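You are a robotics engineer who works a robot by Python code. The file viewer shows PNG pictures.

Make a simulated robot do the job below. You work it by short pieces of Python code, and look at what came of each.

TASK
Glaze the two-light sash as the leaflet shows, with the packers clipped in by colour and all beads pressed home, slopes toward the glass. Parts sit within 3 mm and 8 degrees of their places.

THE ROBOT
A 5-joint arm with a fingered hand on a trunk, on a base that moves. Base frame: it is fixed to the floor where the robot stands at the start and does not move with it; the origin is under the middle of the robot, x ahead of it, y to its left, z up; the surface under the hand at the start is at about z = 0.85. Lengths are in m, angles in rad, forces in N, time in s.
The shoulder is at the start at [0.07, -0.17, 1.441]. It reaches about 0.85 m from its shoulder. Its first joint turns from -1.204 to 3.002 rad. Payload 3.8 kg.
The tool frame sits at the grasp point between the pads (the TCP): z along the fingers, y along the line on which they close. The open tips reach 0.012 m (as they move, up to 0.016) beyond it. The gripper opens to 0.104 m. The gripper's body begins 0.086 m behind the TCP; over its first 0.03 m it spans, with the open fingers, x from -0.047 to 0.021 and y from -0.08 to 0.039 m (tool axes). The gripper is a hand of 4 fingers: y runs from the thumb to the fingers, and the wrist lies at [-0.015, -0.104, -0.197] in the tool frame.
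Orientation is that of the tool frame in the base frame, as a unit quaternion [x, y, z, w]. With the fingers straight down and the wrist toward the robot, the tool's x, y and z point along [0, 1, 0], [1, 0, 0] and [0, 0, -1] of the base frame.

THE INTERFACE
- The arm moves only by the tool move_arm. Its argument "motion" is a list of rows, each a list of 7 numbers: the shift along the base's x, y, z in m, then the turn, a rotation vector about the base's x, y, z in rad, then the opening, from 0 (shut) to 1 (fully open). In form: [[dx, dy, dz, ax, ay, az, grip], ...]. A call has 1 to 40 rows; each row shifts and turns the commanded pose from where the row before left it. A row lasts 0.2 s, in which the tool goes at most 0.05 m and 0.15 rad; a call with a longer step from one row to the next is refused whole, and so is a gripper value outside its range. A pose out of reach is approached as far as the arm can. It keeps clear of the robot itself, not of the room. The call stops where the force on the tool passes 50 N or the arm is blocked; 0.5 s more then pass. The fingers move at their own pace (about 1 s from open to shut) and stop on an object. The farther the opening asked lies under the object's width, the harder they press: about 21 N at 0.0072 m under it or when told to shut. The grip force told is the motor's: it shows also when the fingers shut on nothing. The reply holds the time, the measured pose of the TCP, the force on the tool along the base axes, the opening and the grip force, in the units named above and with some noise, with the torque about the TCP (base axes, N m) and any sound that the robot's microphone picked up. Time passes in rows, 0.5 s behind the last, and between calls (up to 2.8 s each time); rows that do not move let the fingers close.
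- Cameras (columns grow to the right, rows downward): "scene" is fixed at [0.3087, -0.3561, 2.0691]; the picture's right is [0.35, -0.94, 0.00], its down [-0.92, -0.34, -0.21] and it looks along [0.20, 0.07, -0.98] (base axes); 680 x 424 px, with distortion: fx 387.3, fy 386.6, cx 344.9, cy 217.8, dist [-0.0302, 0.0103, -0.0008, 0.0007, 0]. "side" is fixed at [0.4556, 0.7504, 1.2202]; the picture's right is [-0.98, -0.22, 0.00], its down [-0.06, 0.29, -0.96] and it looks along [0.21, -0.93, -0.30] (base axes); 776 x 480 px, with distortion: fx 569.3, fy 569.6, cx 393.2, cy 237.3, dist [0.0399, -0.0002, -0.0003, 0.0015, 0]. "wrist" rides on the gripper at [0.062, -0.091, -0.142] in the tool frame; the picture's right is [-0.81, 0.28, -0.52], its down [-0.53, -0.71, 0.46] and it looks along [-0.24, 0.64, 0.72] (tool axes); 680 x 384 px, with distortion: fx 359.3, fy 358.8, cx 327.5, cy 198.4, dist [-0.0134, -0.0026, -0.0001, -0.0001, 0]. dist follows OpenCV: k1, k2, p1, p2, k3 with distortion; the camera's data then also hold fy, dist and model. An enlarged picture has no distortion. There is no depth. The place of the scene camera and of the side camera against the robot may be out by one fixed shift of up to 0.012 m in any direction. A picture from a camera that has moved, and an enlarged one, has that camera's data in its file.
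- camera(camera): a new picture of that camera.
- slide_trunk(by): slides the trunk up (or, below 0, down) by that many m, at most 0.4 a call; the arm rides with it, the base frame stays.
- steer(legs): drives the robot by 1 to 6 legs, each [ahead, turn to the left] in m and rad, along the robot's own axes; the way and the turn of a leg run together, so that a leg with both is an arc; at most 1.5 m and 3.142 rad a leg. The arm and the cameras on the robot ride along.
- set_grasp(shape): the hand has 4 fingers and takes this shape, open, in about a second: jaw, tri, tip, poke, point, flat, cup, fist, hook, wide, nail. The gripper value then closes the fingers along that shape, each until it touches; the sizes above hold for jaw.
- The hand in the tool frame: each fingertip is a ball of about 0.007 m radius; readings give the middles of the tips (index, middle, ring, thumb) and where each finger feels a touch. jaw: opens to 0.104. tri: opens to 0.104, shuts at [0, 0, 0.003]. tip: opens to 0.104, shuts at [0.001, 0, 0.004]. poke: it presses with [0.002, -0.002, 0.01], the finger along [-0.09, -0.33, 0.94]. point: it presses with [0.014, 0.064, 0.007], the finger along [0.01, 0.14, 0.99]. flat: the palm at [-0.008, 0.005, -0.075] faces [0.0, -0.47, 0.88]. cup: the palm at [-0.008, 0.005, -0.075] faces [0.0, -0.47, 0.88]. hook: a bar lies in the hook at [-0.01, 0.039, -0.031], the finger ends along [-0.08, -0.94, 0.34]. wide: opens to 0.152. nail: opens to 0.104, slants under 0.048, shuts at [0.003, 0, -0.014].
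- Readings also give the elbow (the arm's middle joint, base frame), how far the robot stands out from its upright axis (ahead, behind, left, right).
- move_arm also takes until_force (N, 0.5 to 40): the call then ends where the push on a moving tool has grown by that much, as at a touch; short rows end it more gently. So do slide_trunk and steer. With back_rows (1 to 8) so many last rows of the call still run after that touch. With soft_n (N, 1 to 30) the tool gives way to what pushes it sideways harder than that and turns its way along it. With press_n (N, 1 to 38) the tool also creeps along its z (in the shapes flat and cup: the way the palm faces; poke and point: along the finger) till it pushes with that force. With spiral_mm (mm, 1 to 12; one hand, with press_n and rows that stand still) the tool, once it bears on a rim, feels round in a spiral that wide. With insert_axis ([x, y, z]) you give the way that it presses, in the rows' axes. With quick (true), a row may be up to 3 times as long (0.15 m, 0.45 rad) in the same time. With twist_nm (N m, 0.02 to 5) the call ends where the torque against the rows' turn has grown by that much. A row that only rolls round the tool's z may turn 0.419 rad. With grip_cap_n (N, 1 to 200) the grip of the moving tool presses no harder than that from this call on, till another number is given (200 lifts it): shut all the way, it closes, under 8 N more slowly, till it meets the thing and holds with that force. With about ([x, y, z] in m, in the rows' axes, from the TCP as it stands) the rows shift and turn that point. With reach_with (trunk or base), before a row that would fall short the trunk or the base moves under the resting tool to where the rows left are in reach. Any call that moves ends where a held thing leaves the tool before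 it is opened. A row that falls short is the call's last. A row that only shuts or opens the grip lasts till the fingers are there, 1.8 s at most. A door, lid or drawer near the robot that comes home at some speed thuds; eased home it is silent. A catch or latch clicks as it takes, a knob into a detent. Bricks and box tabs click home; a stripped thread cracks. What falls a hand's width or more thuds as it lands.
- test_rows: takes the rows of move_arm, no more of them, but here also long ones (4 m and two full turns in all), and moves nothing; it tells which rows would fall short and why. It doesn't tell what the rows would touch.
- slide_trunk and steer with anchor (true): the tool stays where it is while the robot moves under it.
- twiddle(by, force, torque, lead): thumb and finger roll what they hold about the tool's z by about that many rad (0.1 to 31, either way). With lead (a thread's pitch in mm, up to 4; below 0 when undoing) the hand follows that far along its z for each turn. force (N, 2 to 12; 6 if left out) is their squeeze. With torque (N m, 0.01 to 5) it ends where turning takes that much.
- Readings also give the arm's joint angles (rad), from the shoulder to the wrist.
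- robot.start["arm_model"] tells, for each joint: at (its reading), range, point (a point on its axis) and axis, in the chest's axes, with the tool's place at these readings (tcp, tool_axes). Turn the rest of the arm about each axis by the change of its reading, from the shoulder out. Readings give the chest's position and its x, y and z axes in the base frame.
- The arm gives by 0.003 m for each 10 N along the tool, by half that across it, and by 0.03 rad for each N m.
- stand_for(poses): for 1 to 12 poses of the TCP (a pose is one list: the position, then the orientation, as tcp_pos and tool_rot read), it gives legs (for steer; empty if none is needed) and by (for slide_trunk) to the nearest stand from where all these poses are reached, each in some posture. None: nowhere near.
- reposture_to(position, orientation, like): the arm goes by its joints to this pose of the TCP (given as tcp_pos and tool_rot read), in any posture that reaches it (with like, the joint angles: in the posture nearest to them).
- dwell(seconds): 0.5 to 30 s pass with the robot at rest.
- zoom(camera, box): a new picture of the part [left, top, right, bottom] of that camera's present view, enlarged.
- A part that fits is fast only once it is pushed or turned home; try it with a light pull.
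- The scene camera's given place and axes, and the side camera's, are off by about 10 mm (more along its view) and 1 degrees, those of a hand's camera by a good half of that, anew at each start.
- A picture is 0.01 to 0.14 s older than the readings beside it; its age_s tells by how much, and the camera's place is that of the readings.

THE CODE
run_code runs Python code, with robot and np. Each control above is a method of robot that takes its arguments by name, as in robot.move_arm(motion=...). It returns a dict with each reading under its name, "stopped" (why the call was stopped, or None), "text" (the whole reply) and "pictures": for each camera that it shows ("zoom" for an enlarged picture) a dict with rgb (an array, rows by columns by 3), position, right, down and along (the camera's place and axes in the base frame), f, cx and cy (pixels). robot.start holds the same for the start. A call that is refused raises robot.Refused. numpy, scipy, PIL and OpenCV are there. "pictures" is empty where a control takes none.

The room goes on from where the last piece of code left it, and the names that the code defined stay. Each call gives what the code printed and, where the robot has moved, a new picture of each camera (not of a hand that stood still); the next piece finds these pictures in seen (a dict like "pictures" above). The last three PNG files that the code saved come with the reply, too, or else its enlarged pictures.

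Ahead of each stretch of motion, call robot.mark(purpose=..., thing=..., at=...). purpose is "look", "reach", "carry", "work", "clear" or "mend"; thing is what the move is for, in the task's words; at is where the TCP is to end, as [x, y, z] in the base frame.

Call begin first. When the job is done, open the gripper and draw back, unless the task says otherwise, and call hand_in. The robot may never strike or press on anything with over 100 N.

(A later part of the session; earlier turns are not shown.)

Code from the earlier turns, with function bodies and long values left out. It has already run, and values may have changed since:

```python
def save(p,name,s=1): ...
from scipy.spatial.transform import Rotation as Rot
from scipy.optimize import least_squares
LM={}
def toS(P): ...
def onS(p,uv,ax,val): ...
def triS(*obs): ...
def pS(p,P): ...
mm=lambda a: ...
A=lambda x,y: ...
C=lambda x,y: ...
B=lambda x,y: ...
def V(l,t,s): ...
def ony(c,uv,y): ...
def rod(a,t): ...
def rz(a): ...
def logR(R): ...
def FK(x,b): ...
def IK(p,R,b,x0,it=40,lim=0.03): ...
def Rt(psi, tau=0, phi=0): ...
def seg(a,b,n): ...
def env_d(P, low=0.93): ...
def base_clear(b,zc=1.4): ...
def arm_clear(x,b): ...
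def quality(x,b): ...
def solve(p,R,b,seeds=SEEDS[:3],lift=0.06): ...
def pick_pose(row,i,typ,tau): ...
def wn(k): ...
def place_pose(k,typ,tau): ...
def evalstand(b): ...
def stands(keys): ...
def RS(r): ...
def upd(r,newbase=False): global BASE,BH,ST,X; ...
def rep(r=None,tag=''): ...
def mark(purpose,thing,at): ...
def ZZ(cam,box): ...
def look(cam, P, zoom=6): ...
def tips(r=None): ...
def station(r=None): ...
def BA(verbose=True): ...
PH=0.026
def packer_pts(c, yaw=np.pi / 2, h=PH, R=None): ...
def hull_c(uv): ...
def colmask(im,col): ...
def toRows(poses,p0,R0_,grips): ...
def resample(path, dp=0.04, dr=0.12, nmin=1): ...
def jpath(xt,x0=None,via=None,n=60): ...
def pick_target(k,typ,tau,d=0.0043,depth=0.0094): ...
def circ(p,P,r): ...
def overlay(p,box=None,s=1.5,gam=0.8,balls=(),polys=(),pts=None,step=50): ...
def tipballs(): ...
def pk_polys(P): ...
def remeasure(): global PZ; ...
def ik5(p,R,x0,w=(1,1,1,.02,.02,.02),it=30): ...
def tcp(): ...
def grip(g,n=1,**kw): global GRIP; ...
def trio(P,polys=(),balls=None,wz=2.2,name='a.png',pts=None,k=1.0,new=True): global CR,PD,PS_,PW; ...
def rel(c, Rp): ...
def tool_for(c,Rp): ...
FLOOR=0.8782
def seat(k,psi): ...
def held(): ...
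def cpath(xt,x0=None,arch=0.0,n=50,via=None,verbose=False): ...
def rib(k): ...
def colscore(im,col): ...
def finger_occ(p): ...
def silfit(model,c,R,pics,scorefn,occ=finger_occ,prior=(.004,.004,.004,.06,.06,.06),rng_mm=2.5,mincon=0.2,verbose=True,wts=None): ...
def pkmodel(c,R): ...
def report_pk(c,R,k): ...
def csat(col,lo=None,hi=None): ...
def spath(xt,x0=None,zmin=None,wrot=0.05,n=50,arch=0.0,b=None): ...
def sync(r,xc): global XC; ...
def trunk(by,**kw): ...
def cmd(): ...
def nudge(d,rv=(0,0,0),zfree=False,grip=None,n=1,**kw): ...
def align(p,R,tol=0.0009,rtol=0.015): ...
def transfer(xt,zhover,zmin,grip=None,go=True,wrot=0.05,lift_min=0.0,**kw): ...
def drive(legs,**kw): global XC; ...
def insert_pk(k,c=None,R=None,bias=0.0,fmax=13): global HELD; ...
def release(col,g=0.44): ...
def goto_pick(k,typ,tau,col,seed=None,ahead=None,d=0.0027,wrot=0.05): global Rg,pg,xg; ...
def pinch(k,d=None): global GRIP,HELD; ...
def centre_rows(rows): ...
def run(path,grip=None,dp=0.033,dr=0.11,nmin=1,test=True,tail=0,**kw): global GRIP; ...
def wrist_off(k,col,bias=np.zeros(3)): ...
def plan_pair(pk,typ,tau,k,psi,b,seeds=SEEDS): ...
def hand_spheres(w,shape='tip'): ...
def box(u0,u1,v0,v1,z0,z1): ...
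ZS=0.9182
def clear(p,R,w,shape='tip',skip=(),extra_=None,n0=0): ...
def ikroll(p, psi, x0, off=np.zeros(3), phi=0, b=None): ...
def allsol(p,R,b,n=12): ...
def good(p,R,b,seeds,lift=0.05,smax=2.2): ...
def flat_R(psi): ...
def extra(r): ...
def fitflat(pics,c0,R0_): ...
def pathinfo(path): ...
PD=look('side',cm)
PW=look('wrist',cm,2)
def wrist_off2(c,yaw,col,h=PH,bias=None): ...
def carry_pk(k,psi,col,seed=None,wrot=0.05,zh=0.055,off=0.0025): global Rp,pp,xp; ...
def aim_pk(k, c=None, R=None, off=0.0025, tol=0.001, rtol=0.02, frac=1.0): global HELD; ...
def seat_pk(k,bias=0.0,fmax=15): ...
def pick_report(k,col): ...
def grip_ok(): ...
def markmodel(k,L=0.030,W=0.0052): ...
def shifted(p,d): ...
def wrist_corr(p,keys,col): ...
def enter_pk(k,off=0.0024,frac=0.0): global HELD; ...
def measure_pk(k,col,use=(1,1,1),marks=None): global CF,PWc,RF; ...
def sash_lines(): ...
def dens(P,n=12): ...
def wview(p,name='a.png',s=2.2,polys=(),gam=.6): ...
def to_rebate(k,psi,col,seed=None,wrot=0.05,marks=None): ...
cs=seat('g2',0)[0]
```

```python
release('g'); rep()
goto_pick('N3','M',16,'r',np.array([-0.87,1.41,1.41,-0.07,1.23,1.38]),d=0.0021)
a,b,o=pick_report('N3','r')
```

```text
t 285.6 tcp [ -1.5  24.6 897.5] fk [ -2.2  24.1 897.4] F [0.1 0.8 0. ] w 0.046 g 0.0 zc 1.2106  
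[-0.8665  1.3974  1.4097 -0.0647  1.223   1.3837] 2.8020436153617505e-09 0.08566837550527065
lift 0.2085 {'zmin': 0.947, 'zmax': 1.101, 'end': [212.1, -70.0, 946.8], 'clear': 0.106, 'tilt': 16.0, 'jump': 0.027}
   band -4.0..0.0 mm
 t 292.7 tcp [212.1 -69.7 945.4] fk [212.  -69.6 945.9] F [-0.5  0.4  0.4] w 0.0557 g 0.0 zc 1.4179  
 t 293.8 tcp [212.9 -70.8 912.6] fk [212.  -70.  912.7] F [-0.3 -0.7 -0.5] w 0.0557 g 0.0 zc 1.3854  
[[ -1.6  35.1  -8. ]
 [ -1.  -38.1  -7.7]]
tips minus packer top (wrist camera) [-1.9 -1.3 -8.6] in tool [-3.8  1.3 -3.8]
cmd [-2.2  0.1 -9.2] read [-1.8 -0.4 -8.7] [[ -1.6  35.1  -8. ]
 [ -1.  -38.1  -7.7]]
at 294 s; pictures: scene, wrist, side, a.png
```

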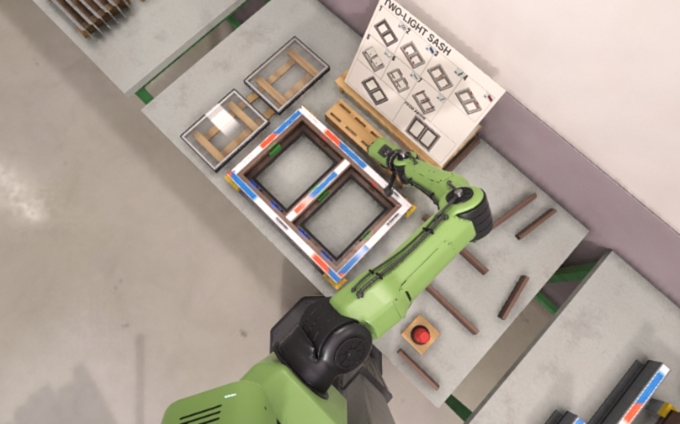

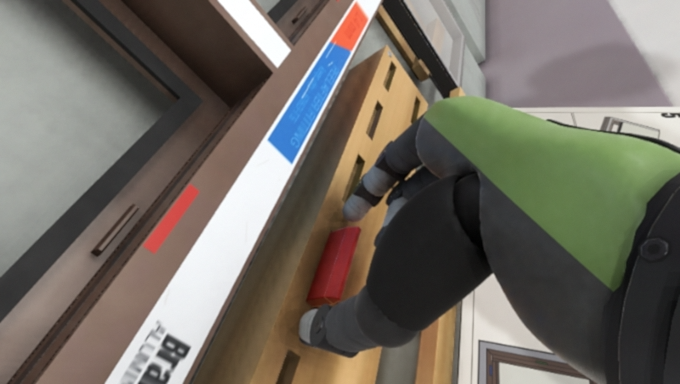

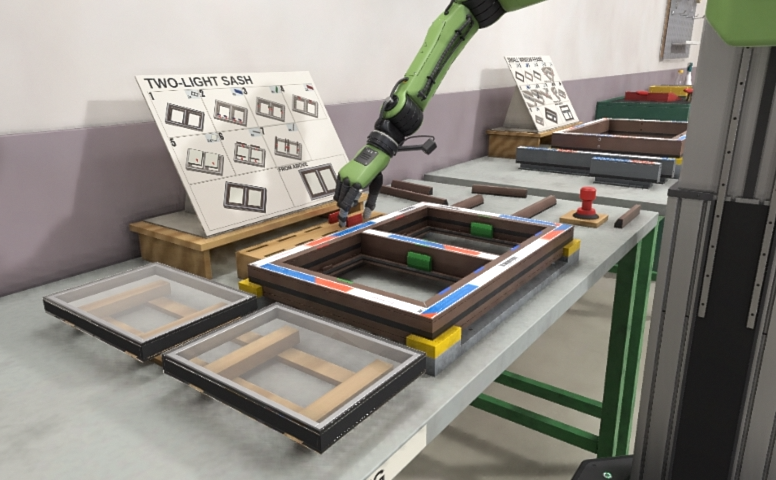

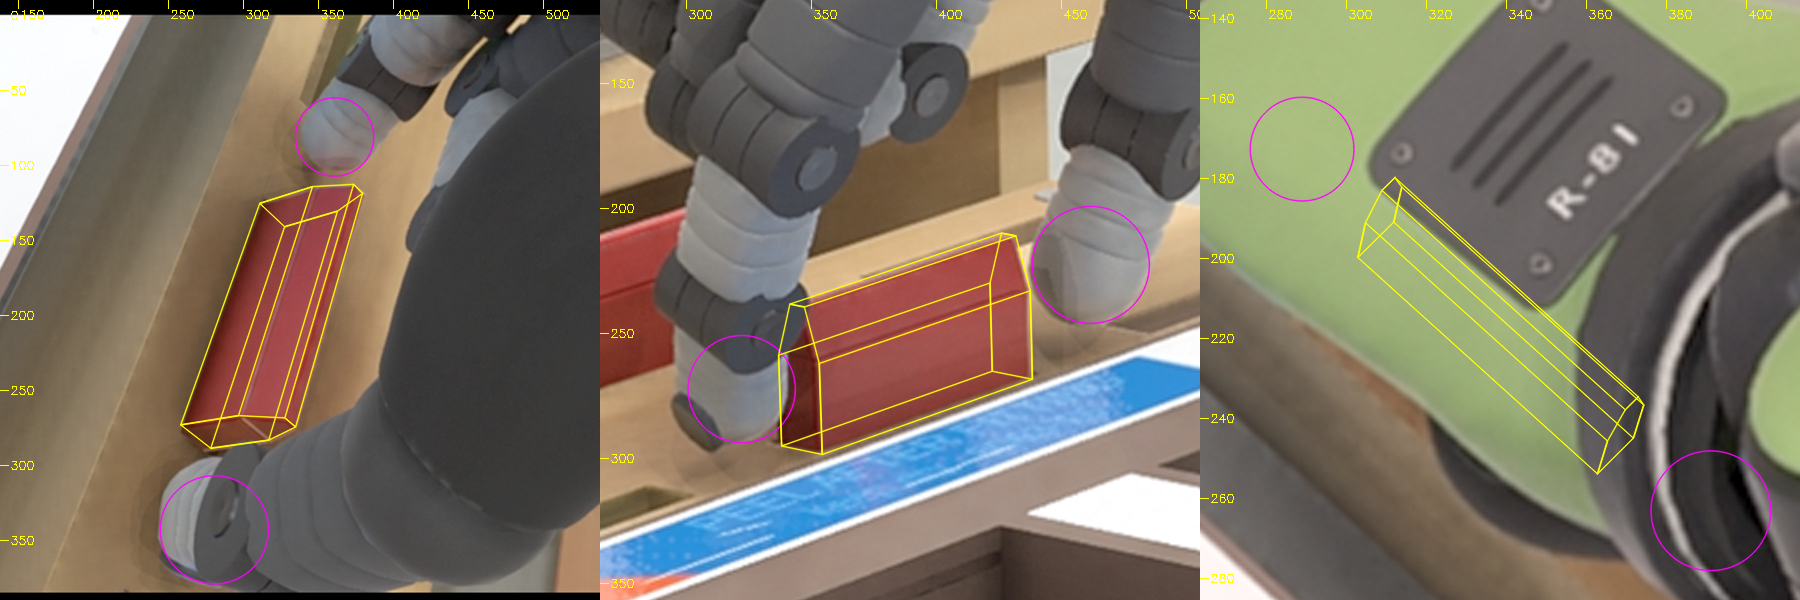

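```python
pinch('N3')
if grip_ok():
    to_rebate('r1',90,'r',np.array([-1.04,2.12,1.56,-0.25,1.97,1.26]))
else:
    c,Rk=held(); trio(c-[0,0,.005],polys=pk_polys(packer_pts(c,R=Rk,h=0.0197)))
```

```text
t 295.1 tcp [213.4 -68.9 912.2] fk [212.7 -69.7 912.3] F [ 0.1 -0.6 -0.6] w 0.0366 g 18.5 zc 1.3843  {'touch': [[-0.001, 0.022, 0.0037], None, None, [-0.0001, -0.0222, 0.003]]}
held [-3.7 -0.4 -4.3]
grip ok True
[-1.0401  2.116   1.5729 -0.2631  1.9599  1.2654] 2.9861386025386266e-10
lift 0.0378 {'zmin': 0.95, 'zmax': 1.056, 'end': [119.2, 111.2, 1055.8], 'clear': 0.103, 'tilt': 16.1, 'jump': 0.017}
   band -2.0..2.0 mm
 t 298.4 tcp [ 118.3  111.3 1054.2] fk [ 117.8  111.1 1054.5] F [-0.3 -0.6  0.1] w 0.0369 g 16.7 zc 1.4212  {'touch': [[-0.0009, 0.0223, 0.0043], None, None, [-0.0004, -0.0217, 0.0031]]}
 t 300.1 tcp [118.6 113.  949.2] fk [118.7 112.2 950.1] F [-0.5 -0.2  0.8] w 0.0375 g 18.1 zc 1.3156  {'touch': [[0.0009, 0.0221, 0.0036], None, None, [-0.0003, -0.0217, 0.0033]]}
r1: bottom off-wall 3.6 along -1.4 above floor 50.6 | yaw 0.0 lean(top from wall) -0.1 pitch -0.1 | tips from wall [10.3  9.5]
fit d [-0.9  1.3  0.8] rot deg [ 0.2 -0.3  0.9] [('side', 41, 0.24), ('scene', 0, None), ('wrist', 36, 0.09)]
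r1: bottom off-wall 4.4 along -2.8 above floor 51.5 | yaw -0.8 lean(top from wall) 0.2 pitch 0.1 | tips from wall [10.3  9.5]
at 300 s; pictures: scene, wrist, side, a.png
```

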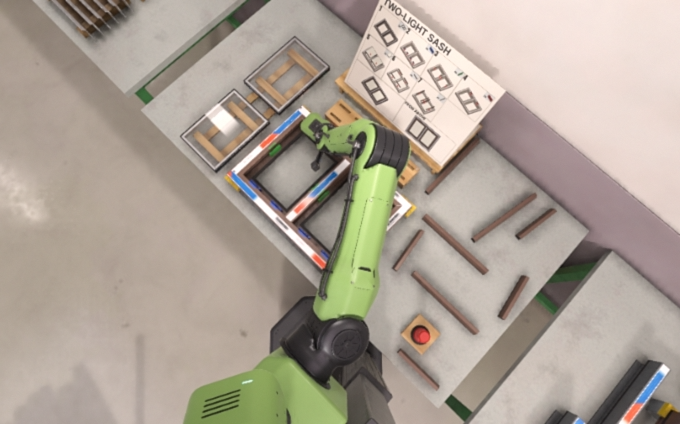

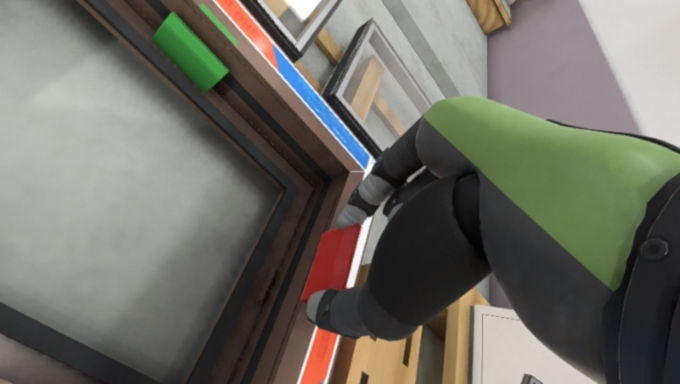

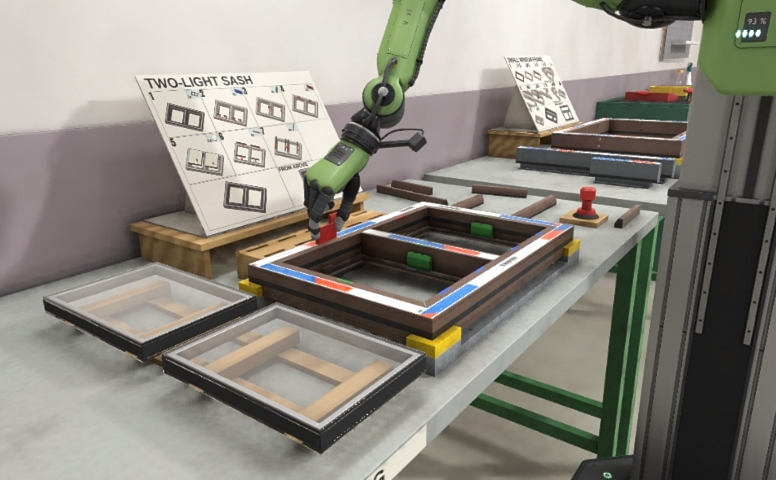

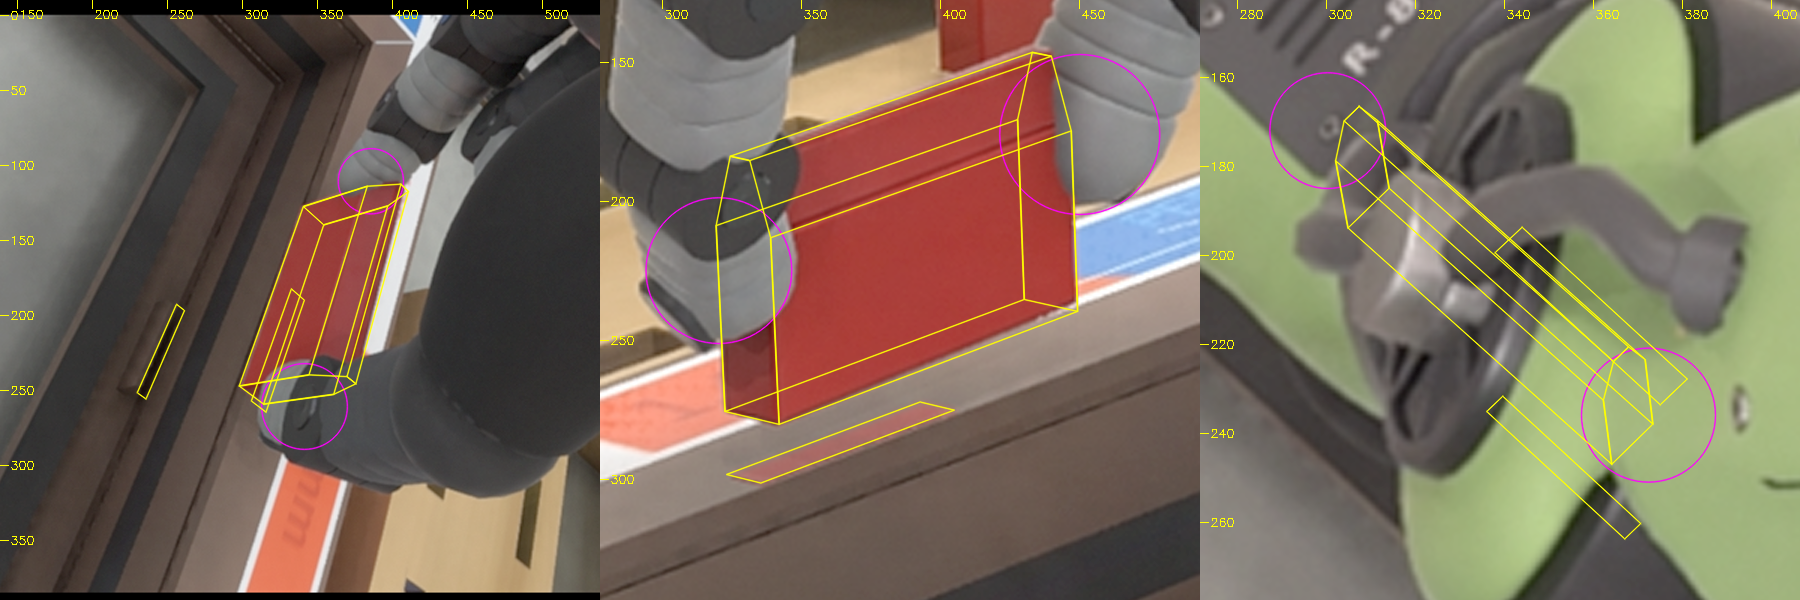

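```python
P0=np.array([0.1293,0.2044,ZS]); a=onS(PW,CR[0](374,41),2,ZS)[0]; print(mm(a-P0))
q,d=wrist_corr(look('wrist',np.array([0.06,0.16,0.9]),1.15),['g1'],'g')
c,Rk=held()
for qq in(shifted(PW,P0-a),q):
    CF,RF=silfit(pkmodel,c,Rk,[PD,qq],csat('r'),prior=(.003,.003,.003,.012,.012,.02),mincon=0.3,rng_mm=2.8); report_pk(CF,RF,'r1')
wview(q,polys=sash_lines()+[rib('r1'),markmodel('g1',.028,.0046)(toS(LM['g1']),np.eye(3))]+pk_polys(packer_pts(CF,R=RF))+pk_polys(packer_pts(seat('g1',0)[0],yaw=0)))
```

```text
[-1.4  2.   0. ]
fit d [-1.7 -0.   0. ] rot deg [ 0. -0.  0.] [('wrist', 36, 0.23)]
camera shift [ 1.7  0.  -0. ]
fit d [ 0.7 -0.1  0.3] rot deg [-0.2 -0.5  1. ] [('side', 41, 0.21), ('wrist', 39, 0.24)]
r1: bottom off-wall 2.7 along -1.2 above floor 51.0 | yaw -1.0 lean(top from wall) 0.4 pitch -0.3 | tips from wall [10.3  9.5]
fit d [-0.2  0.7  0.6] rot deg [-0.  -0.6  0.8] [('side', 41, 0.24), ('wrist', 36, 0.36)]
r1: bottom off-wall 3.5 along -2.1 above floor 51.2 | yaw -0.7 lean(top from wall) 0.5 pitch -0.1 | tips from wall [10.3  9.5]
at 300 s; pictures: a.png
```

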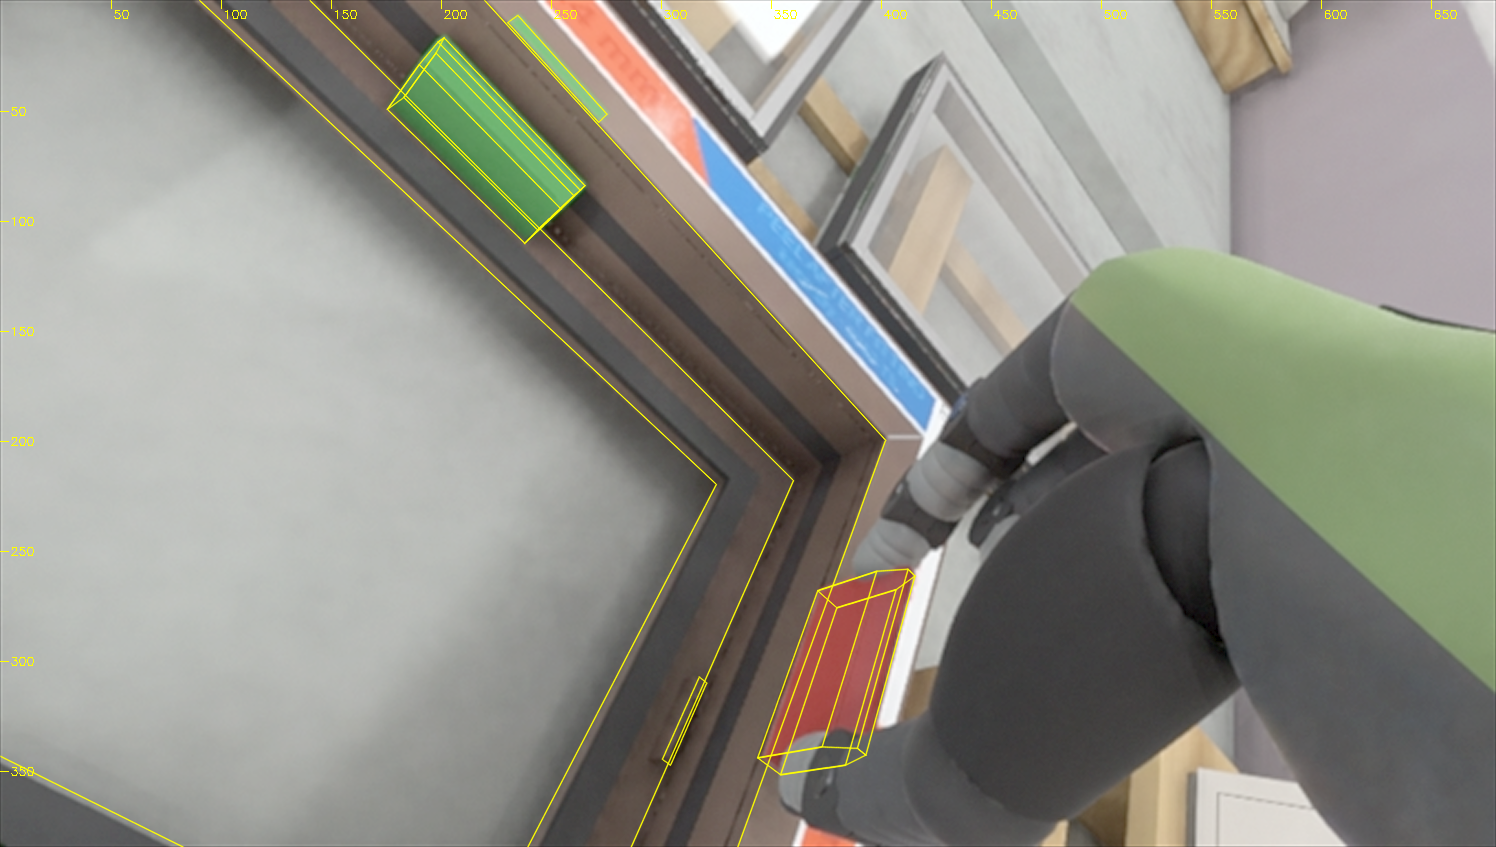

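```python
CF=CF+[0.0003,-0.0004,0]
if enter_pk('r1'): ok=seat_pk('r1',bias=0.0); print(ok)
cs=seat('r1',90)[0]; trio(cs-[0,0,.015],polys=pk_polys(packer_pts(cs)),k=0.9)
```

```text
t 303.2 tcp [119.9 111.5 910.4] fk [118.4 111.8 910.2] F [ 0.6  0.4 -1.5] w 0.0376 g 18.2 zc 1.2778  {'touch': [[0.0008, 0.0221, 0.0037], None, None, [0.0009, -0.0217, 0.0037]]}
r1: bottom off-wall 2.7 along -0.7 above floor 11.9 | yaw -0.6 lean(top from wall) 0.5 pitch -0.1 | tips from wall [ 8.9 10.8]
 t 303.7 tcp [121.3 110.2 910.2] fk [120.8 110.7 910.1] F [0.  0.4 0.2] w 0.0375 g 17.7 zc 1.2777  {'touch': [[0.0011, 0.0218, 0.0036], None, None, [0.0012, -0.0221, 0.0033]]}
r1: bottom off-wall 0.8 along 0.5 above floor 11.7 | yaw -0.6 lean(top from wall) 0.5 pitch -0.1 | tips from wall [7.6 8.3]
 t 305.4 tcp [122.2 114.9 899.3] fk [121.5 115.1 899.4] F [-1.4 -1.   4.6] w 0.0376 g 19.5 zc 1.2636 the force on the tool changed by as much as was asked; the commanded pose is now the measured one {'touch': [[0.0019, 0.0211, 0.0025], None, None, [0.0014, -0.0243, 0.0024]]}
r1: bottom off-wall 0.0 along -4.1 above floor 1.0 | yaw -0.8 lean(top from wall) 0.5 pitch 0.1 | tips from wall [8.3 6.9]
 t 306.7 tcp [120.7 115.8 896.4] fk [121.9 117.9 895.2] F [-4.4 -1.5 15.1] w 0.0376 g 18.5 zc 1.259  {'touch': [[-0.0007, 0.0195, 0.0029], None, None, [0.0002, -0.0254, 0.0033]]}
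r1: bottom off-wall 0.4 along -5.9 above floor -2.6 | yaw -0.6 lean(top from wall) 0.8 pitch -0.2 | tips from wall [7.6 7.4]
False
at 307 s; pictures: scene, wrist, side, a.png
```

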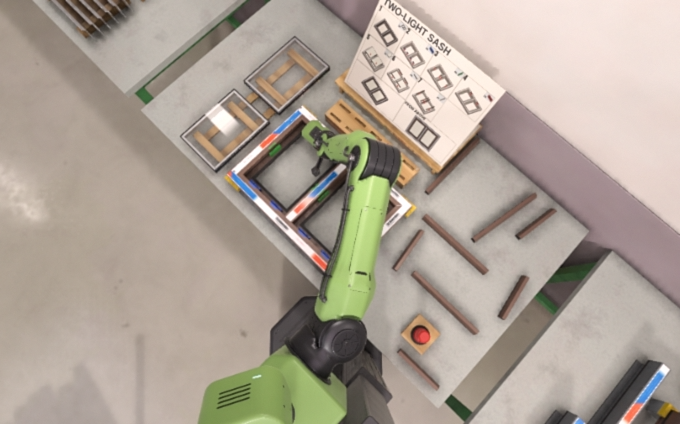

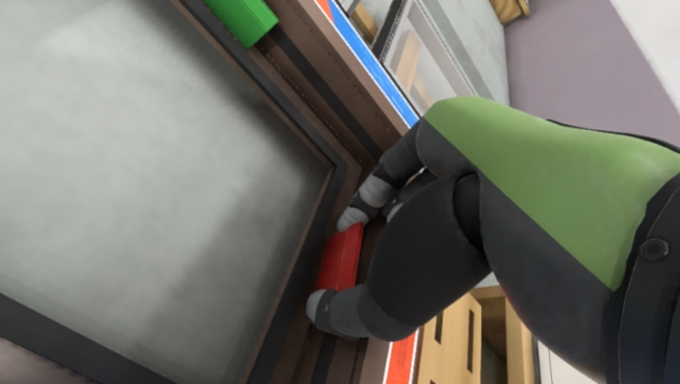

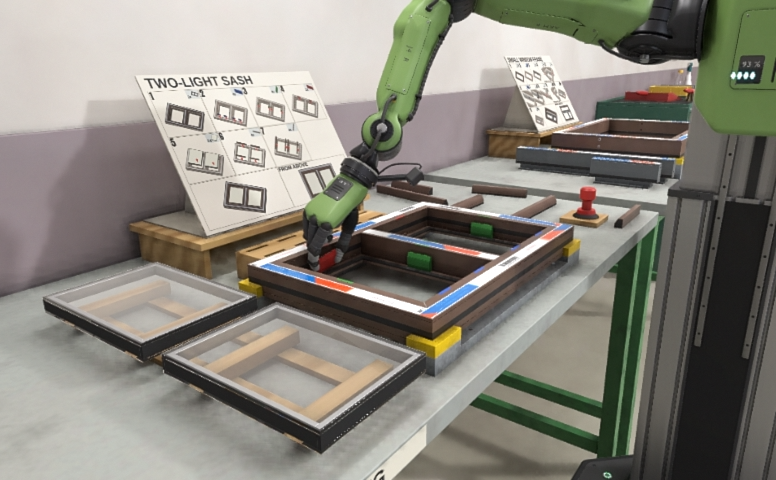

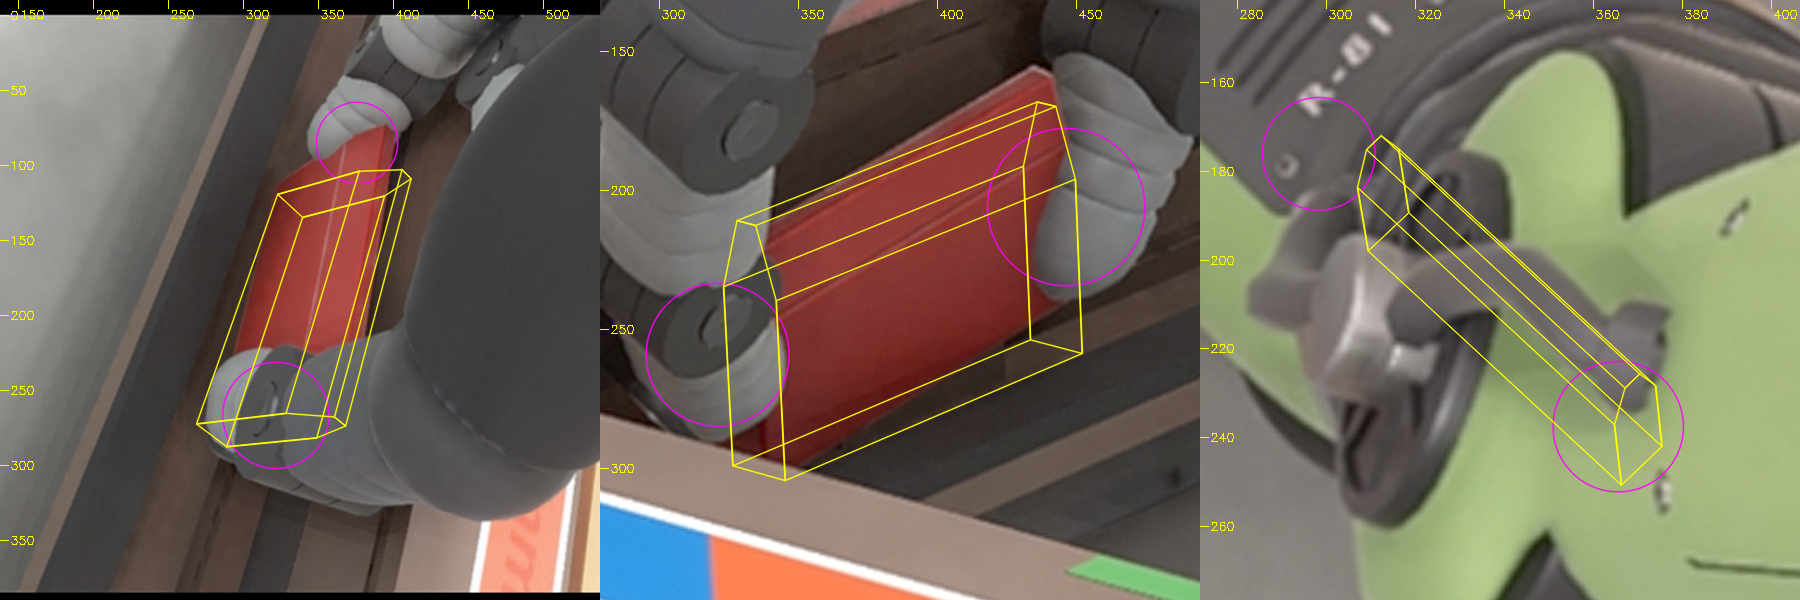

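```python
Rp_=Rot.from_rotvec([-0.13,0,0]).as_matrix()@rz(np.pi/2)
q,d=wrist_corr(look('wrist',np.array([0.06,0.16,0.9]),1.05),['g1'],'g')
cf,Rf=silfit(pkmodel,cs+[-0.002,0.004,0.002],Rp_,[PD,q],csat('r'),prior=(.004,.004,.004,.1,.1,.04),mincon=0.25,rng_mm=2.8); report_pk(cf,Rf,'r1')
cf,Rf=silfit(pkmodel,cf,Rf,[PD,q],csat('r'),prior=(.004,.004,.004,.1,.1,.04),mincon=0.25,rng_mm=2); report_pk(cf,Rf,'r1')
wview(q,polys=sash_lines()+[rib('r1'),markmodel('g1',.028,.0046)(toS(LM['g1']),np.eye(3))]+pk_polys(packer_pts(cf,R=Rf))+pk_polys(packer_pts(seat('g1',0)[0],yaw=0)))
save(overlay(PD,[280,120,500,330],s=5,polys=pk_polys(packer_pts(cf,R=Rf))+[rib('r1')],gam=.5),'b.png')
```

```text
fit d [0.  0.7 0. ] rot deg [ 0.  0. -0.] [('wrist', 1, 0.02)]
camera shift [-0.  -0.7 -0. ]
fit d [-4.4 -0.6  2. ] rot deg [ 0.1 -8.6  0.8] [('side', 31, 0.24), ('wrist', 27, 0.09)]
r1: bottom off-wall 2.5 along -0.1 above floor 4.5 | yaw 0.3 lean(top from wall) 8.7 pitch -7.3 | tips from wall [7.6 7.4]
fit d [-0.5  0.3  0.2] rot deg [-0.7 -0.9 -0.1] [('side', 30, 0.24), ('wrist', 27, 0.11)]
r1: bottom off-wall 2.6 along -0.1 above floor 4.8 | yaw 0.6 lean(top from wall) 9.5 pitch -8.0 | tips from wall [7.6 7.4]
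at 307 s; pictures: a.png, b.png
```

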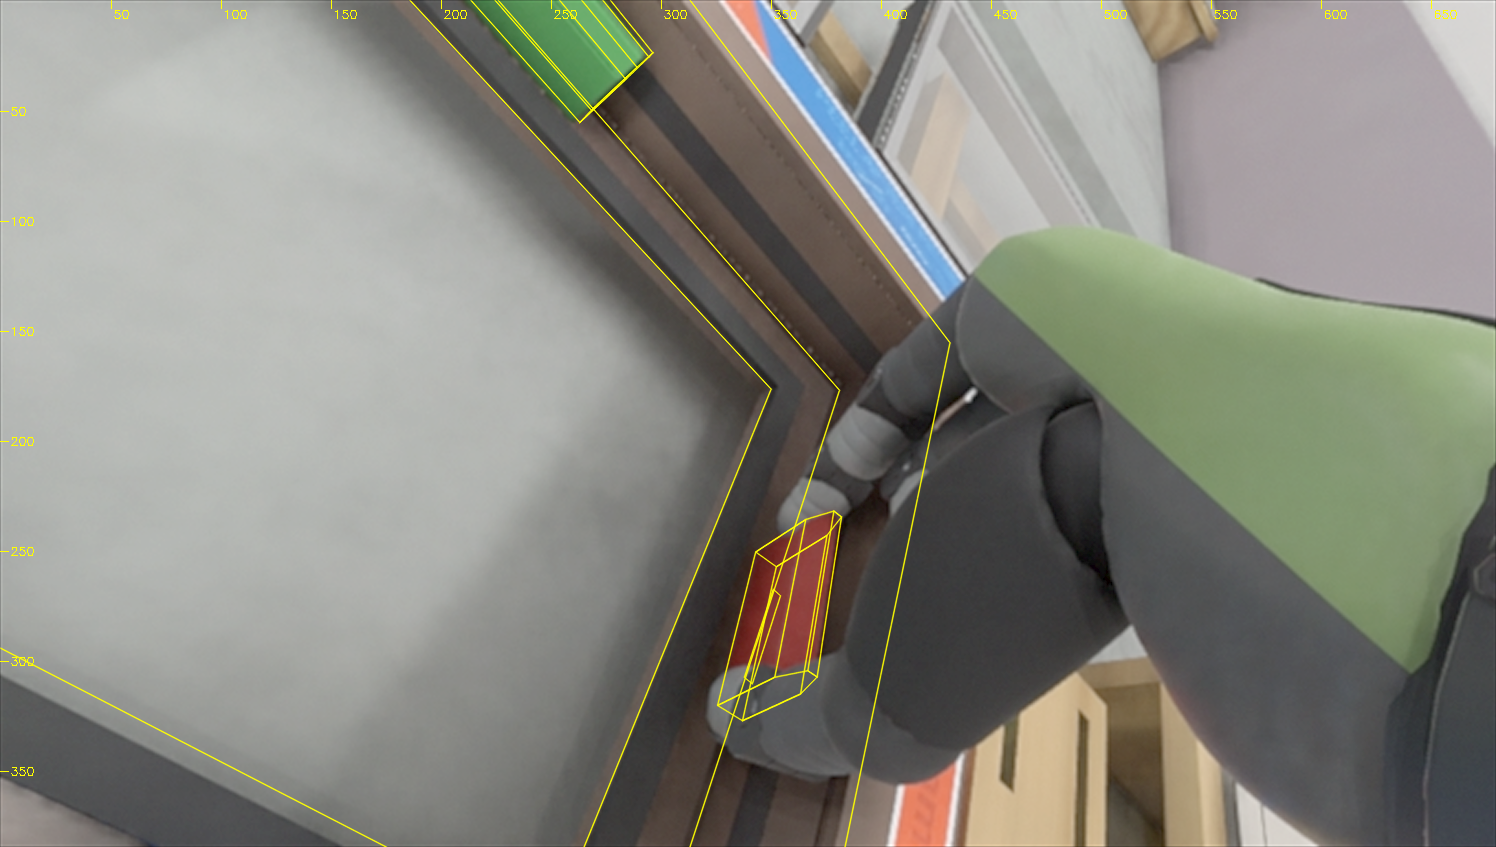

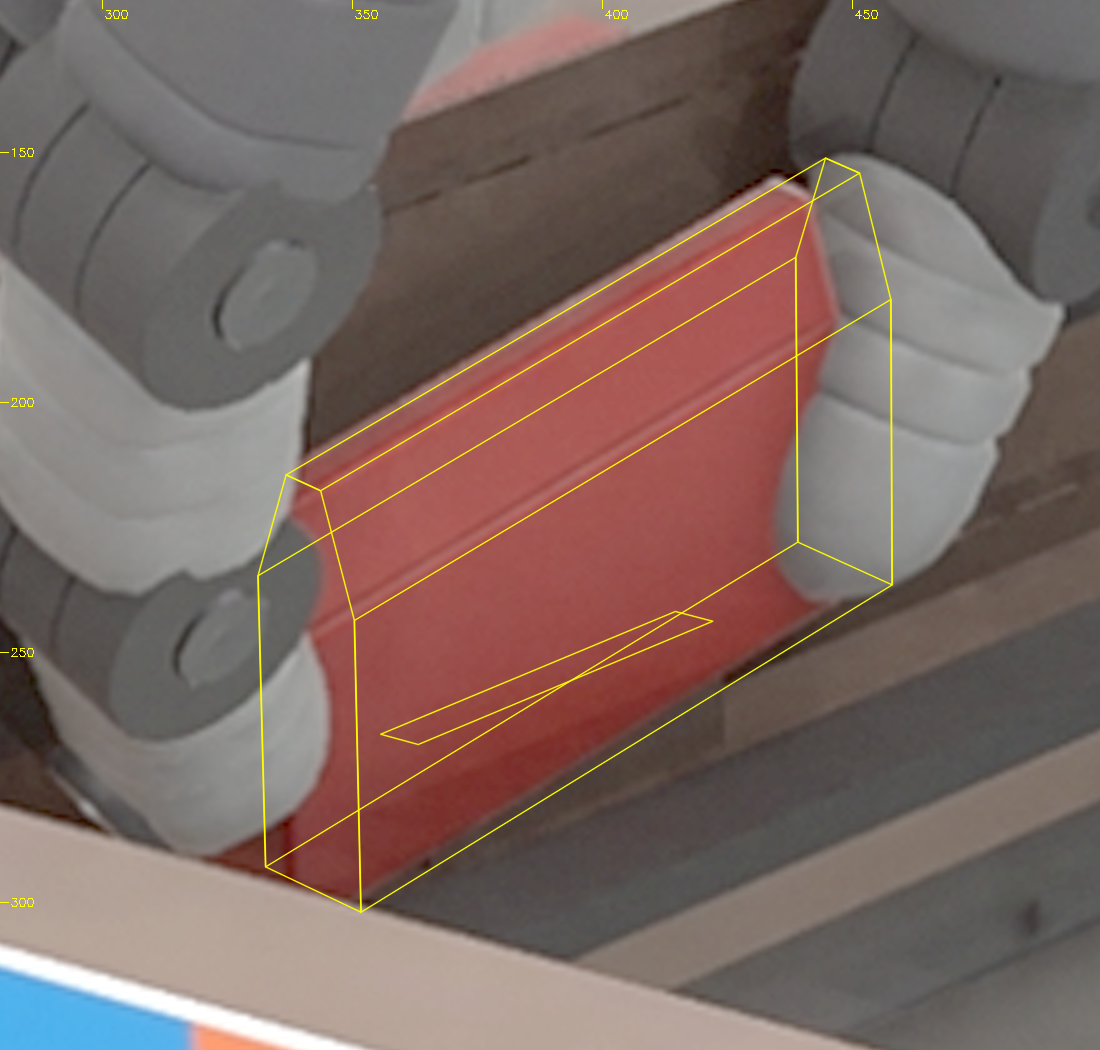

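```python
mark('mend','red packer',np.array([0.1215,0.111,0.898]))
print(mm(cmd()[0]))
trunk(0.8985-cmd()[0][2]); rep()
p=cmd()[0]; nudge([0.1218-p[0],0.1108-p[1],0],zfree=True); rep(); print(mm(cmd()[0]))
trio(cs-[0,0,.015],polys=pk_polys(packer_pts(cs))+[rib('r1')],k=0.9)
```

```text
[121.4 115.  892.5]
 t 307.5 tcp [120.2 116.8 897.9] fk [121.1 115.4 898.3] F [-2.4  1.5  2.4] w 0.0366 g 15.6 zc 1.2615  {'touch': [[-0.0004, 0.0209, 0.0039], None, None, [0.0013, -0.0238, 0.0036]]}
 t 308.2 tcp [122.3 111.9 896.2] fk [121.8 110.7 896.2] F [-0.6  2.3  1.4] w 0.0376 g 18.1 zc 1.2608  {'touch': [[0.0003, 0.0209, 0.0026], None, None, [0.0011, -0.0223, 0.0028]]}
[121.8 110.8 896.6]
at 308 s; pictures: scene, wrist, side, a.png
```

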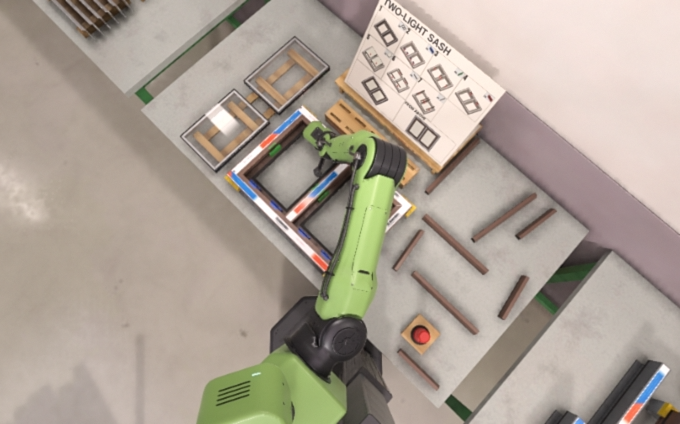

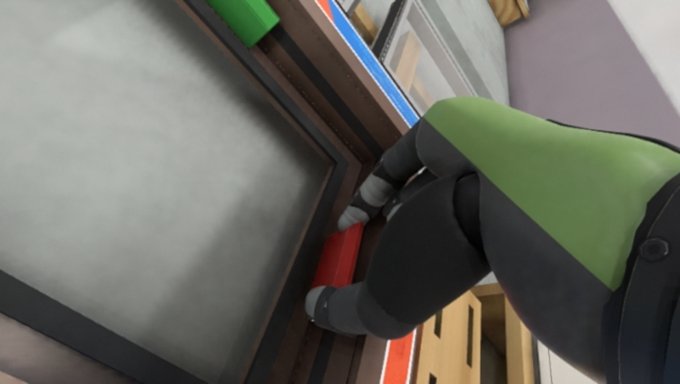

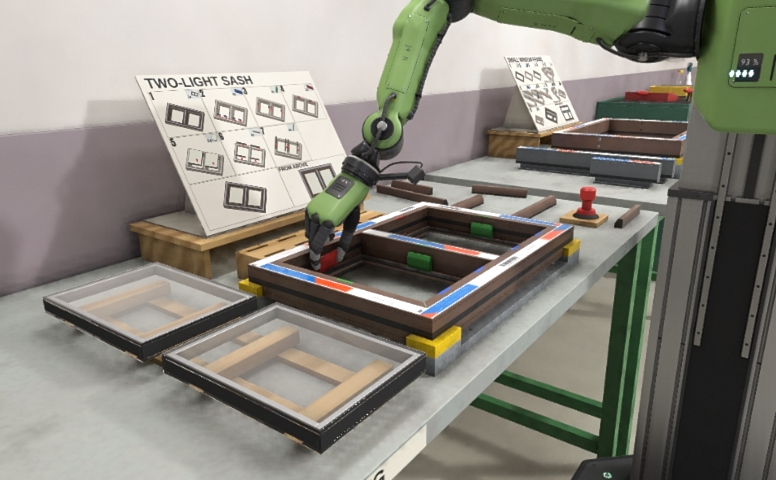

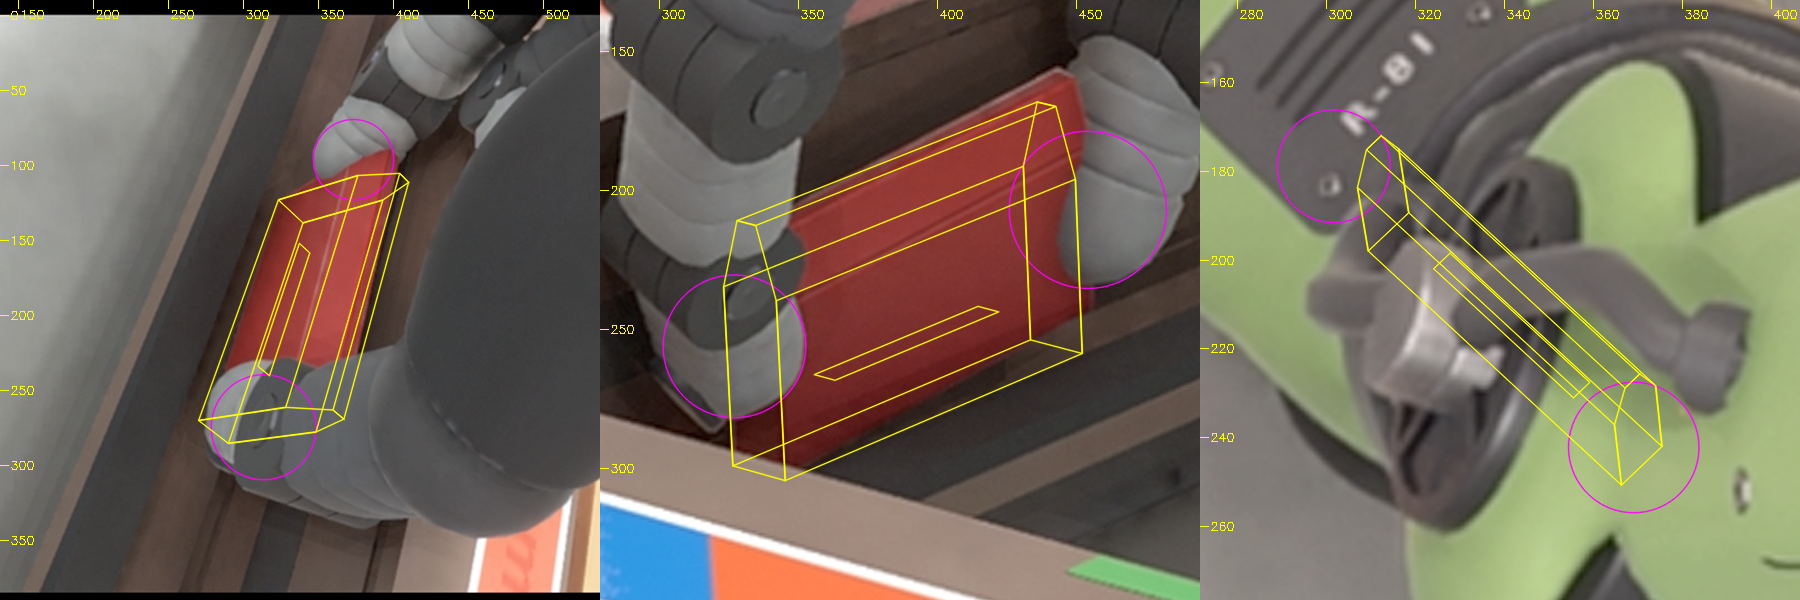

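```python
save(overlay(PD,[300,130,480,320],s=5,gam=.45,step=10),'b.png')
q=look('wrist',np.array([0.09,0.13,0.9]),1.3)
wview(q,polys=sash_lines()+pk_polys(packer_pts(seat('g1',0)[0],yaw=0)),gam=.5)
```

```text
at 308 s; pictures: b.png, a.png
```

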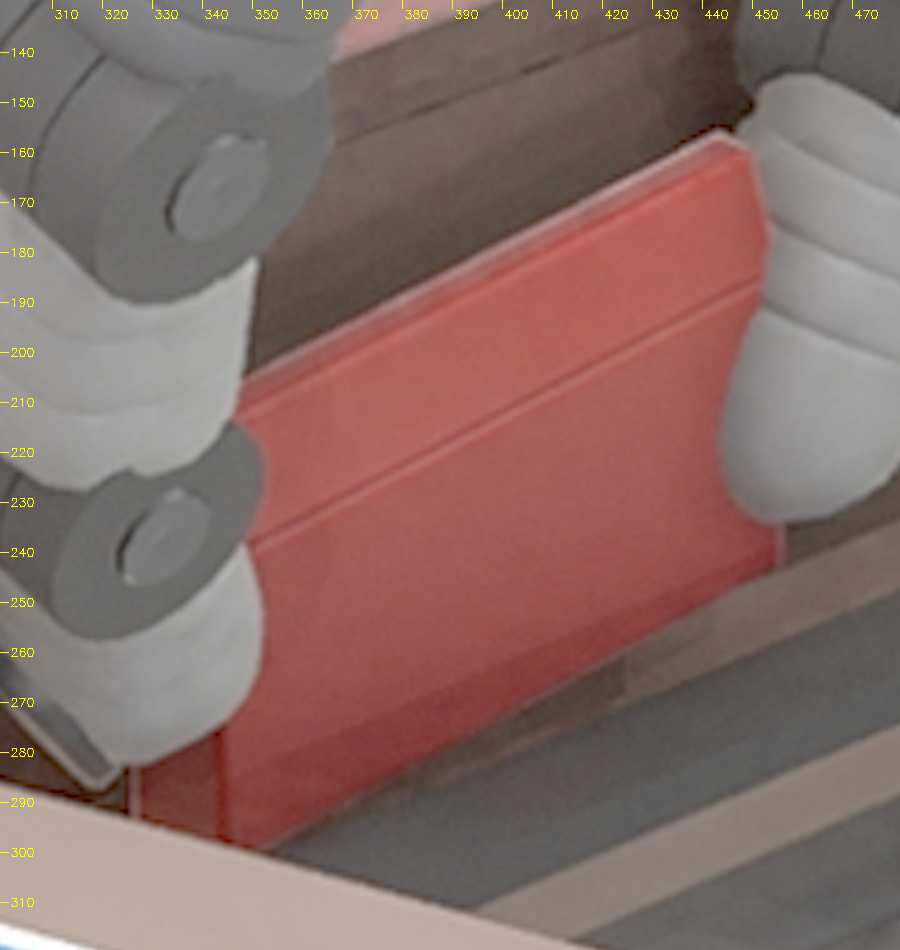

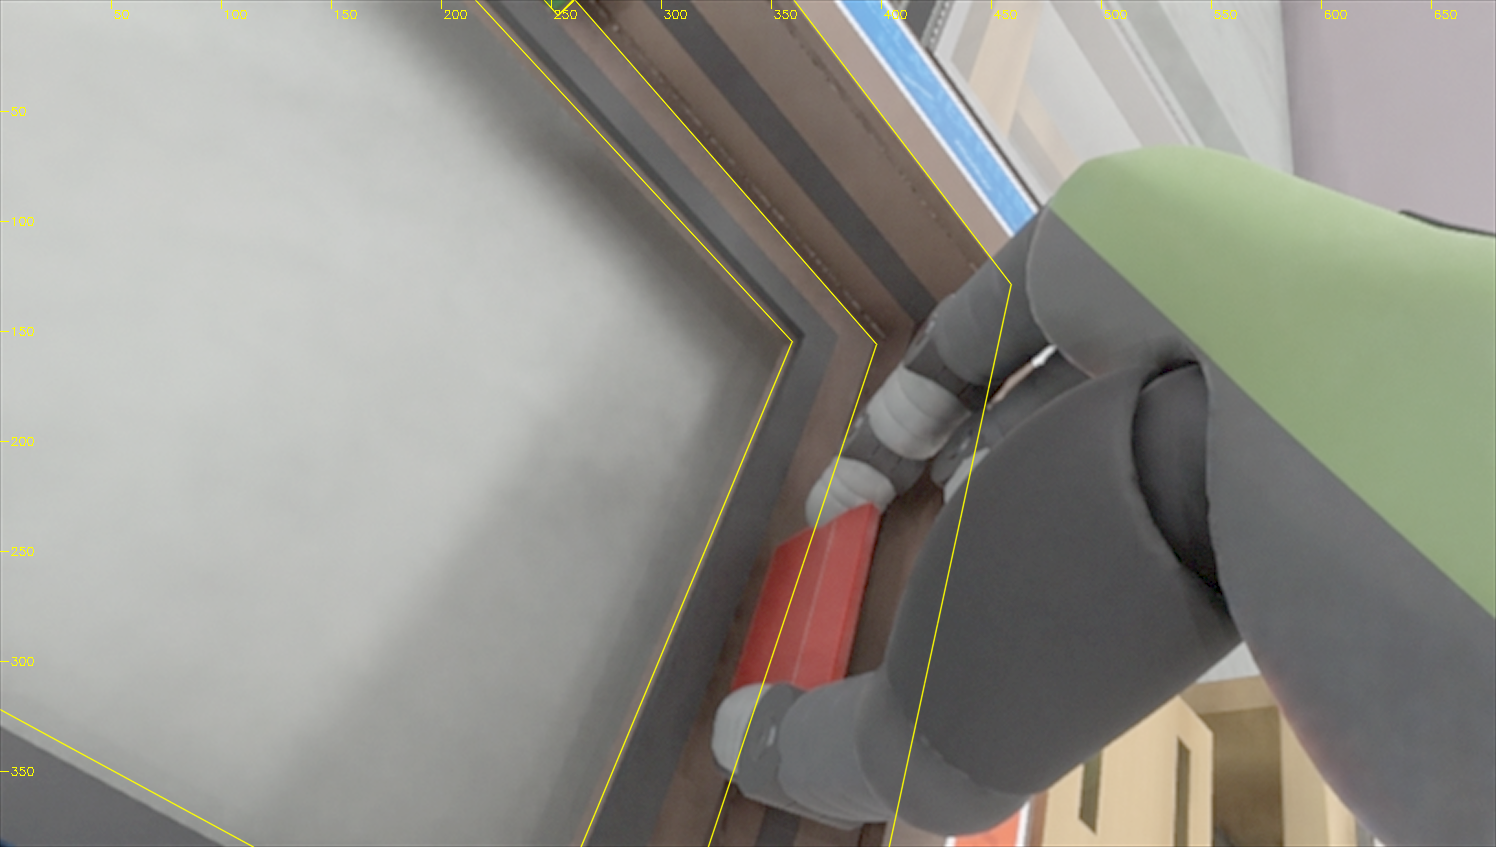

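```python
def manfit(obs,c0,R0_,wobs=(),wpic=None):
    # obs: (pic, local point or (p,q) line, pixel); wobs: (world point or line, pixel) registers wpic by a shift
    def res1(p,G,uv):
        G=np.atleast_2d(G); U=pS(p,G); ppm=circ(p,G.mean(0),.001)[1]
        if len(G)==1: return (U[0]-uv)/ppm
        d=U[1]-U[0]; d/=np.linalg.norm(d); e=np.array(uv)-U[0]; return np.array([d[0]*e[1]-d[1]*e[0]])/ppm
    def f(x):
        R=Rot.from_rotvec(x[3:6]).as_matrix()@R0_; c=c0+x[:3]; w=shifted(wpic,x[6:9]) if wpic is not None else None
        r=[res1(w if p is wpic else p,np.atleast_2d(L)@R.T+c,np.array(uv).ravel()) for p,L,uv in obs]+[res1(w,G,np.array(uv).ravel()) for G,uv in wobs]
        return np.concatenate(r+[x[:3]/.05,x[3:6]/1.,x[6:9]/.005])
    s=least_squares(f,np.zeros(9),x_scale=[.001]*3+[.02]*3+[.001]*3); print('res',s.fun[:-9].round(1),'cam shift',mm(s.x[6:]))
    return c0+s.x[:3],Rot.from_rotvec(s.x[3:6]).as_matrix()@R0_
b_=V(300,130,5); w_=V(0,0,2.2); L=0.02185
# local: x along +v, y toward -u (near side), z up
Pn=lambda s,t,z:[s*L,t,z]
ln=lambda t,z:[Pn(-1,t,z),Pn(1,t,z)]
obs=[(PD,Pn(-1,-.00125,0),b_(718,128)),(PD,Pn(-1,.00125,0),b_(750,152)),(PD,Pn(-1,.0035,-PH),b_(785,567)),
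(PD,[Pn(1,.0035,-PH),Pn(1,.0035,-.008)],b_(222,790)),(PD,[Pn(1,-.0035,-PH),Pn(1,-.0035,-.008)],b_(133,790)),(PD,ln(.0035,-PH),b_(330,818)),
(PD,ln(.0035,-.0073),b_(250,552)),(PD,ln(.0035,-.0073),b_(762,287)),(PD,ln(-.00125,0),b_(245,382)),
(q,Pn(1,.00125,0),w_(868,503)),(q,Pn(1,.0035,-PH),w_(777,548)),(q,ln(.0035,-PH),w_(733,687)),(q,ln(.0035,-.0073),w_(793,687)),(q,ln(-.00125,0),w_(845,678))]
wobs=[([0.1293,0.2044,FLOOR],w_(884,336)),([[0.1293,0.2044,ZS],[0,0.2044,ZS]],w_(900,135))]
cf,Rf=manfit(obs,cs,rz(np.pi/2),wobs,q); report_pk(cf,Rf,'r1'); print(mm(cf), mm(Rf.T@(tips()[[0,3]]-cf).T).T)
save(overlay(PD,[300,130,480,320],s=5,gam=.45,step=10,polys=pk_polys(packer_pts(cf,R=Rf))+[rib('r1'),rib('r1')-[0,0,.007]]),'b.png')
```

```text
res [-0.   0.5  0.  -0.1  0.  -0.1 -0.2 -0.2 -0.   0.5  0.1  0.1  0.9 -0.3  0.1  0.2 -0.2  0.  -0.1 -1.7  0.4 -0.6] cam shift [ 0.4 -2.  -0.1]
r1: bottom off-wall -0.4 along 1.6 above floor 2.4 | yaw 3.1 lean(top from wall) 8.4 pitch -7.5 | tips from wall [7.5 7.7]
[121.1 111.7 906.1] [[ 26.7   2.1  -9. ]
 [-24.1   0.6 -16.5]]
at 308 s; pictures: b.png
```

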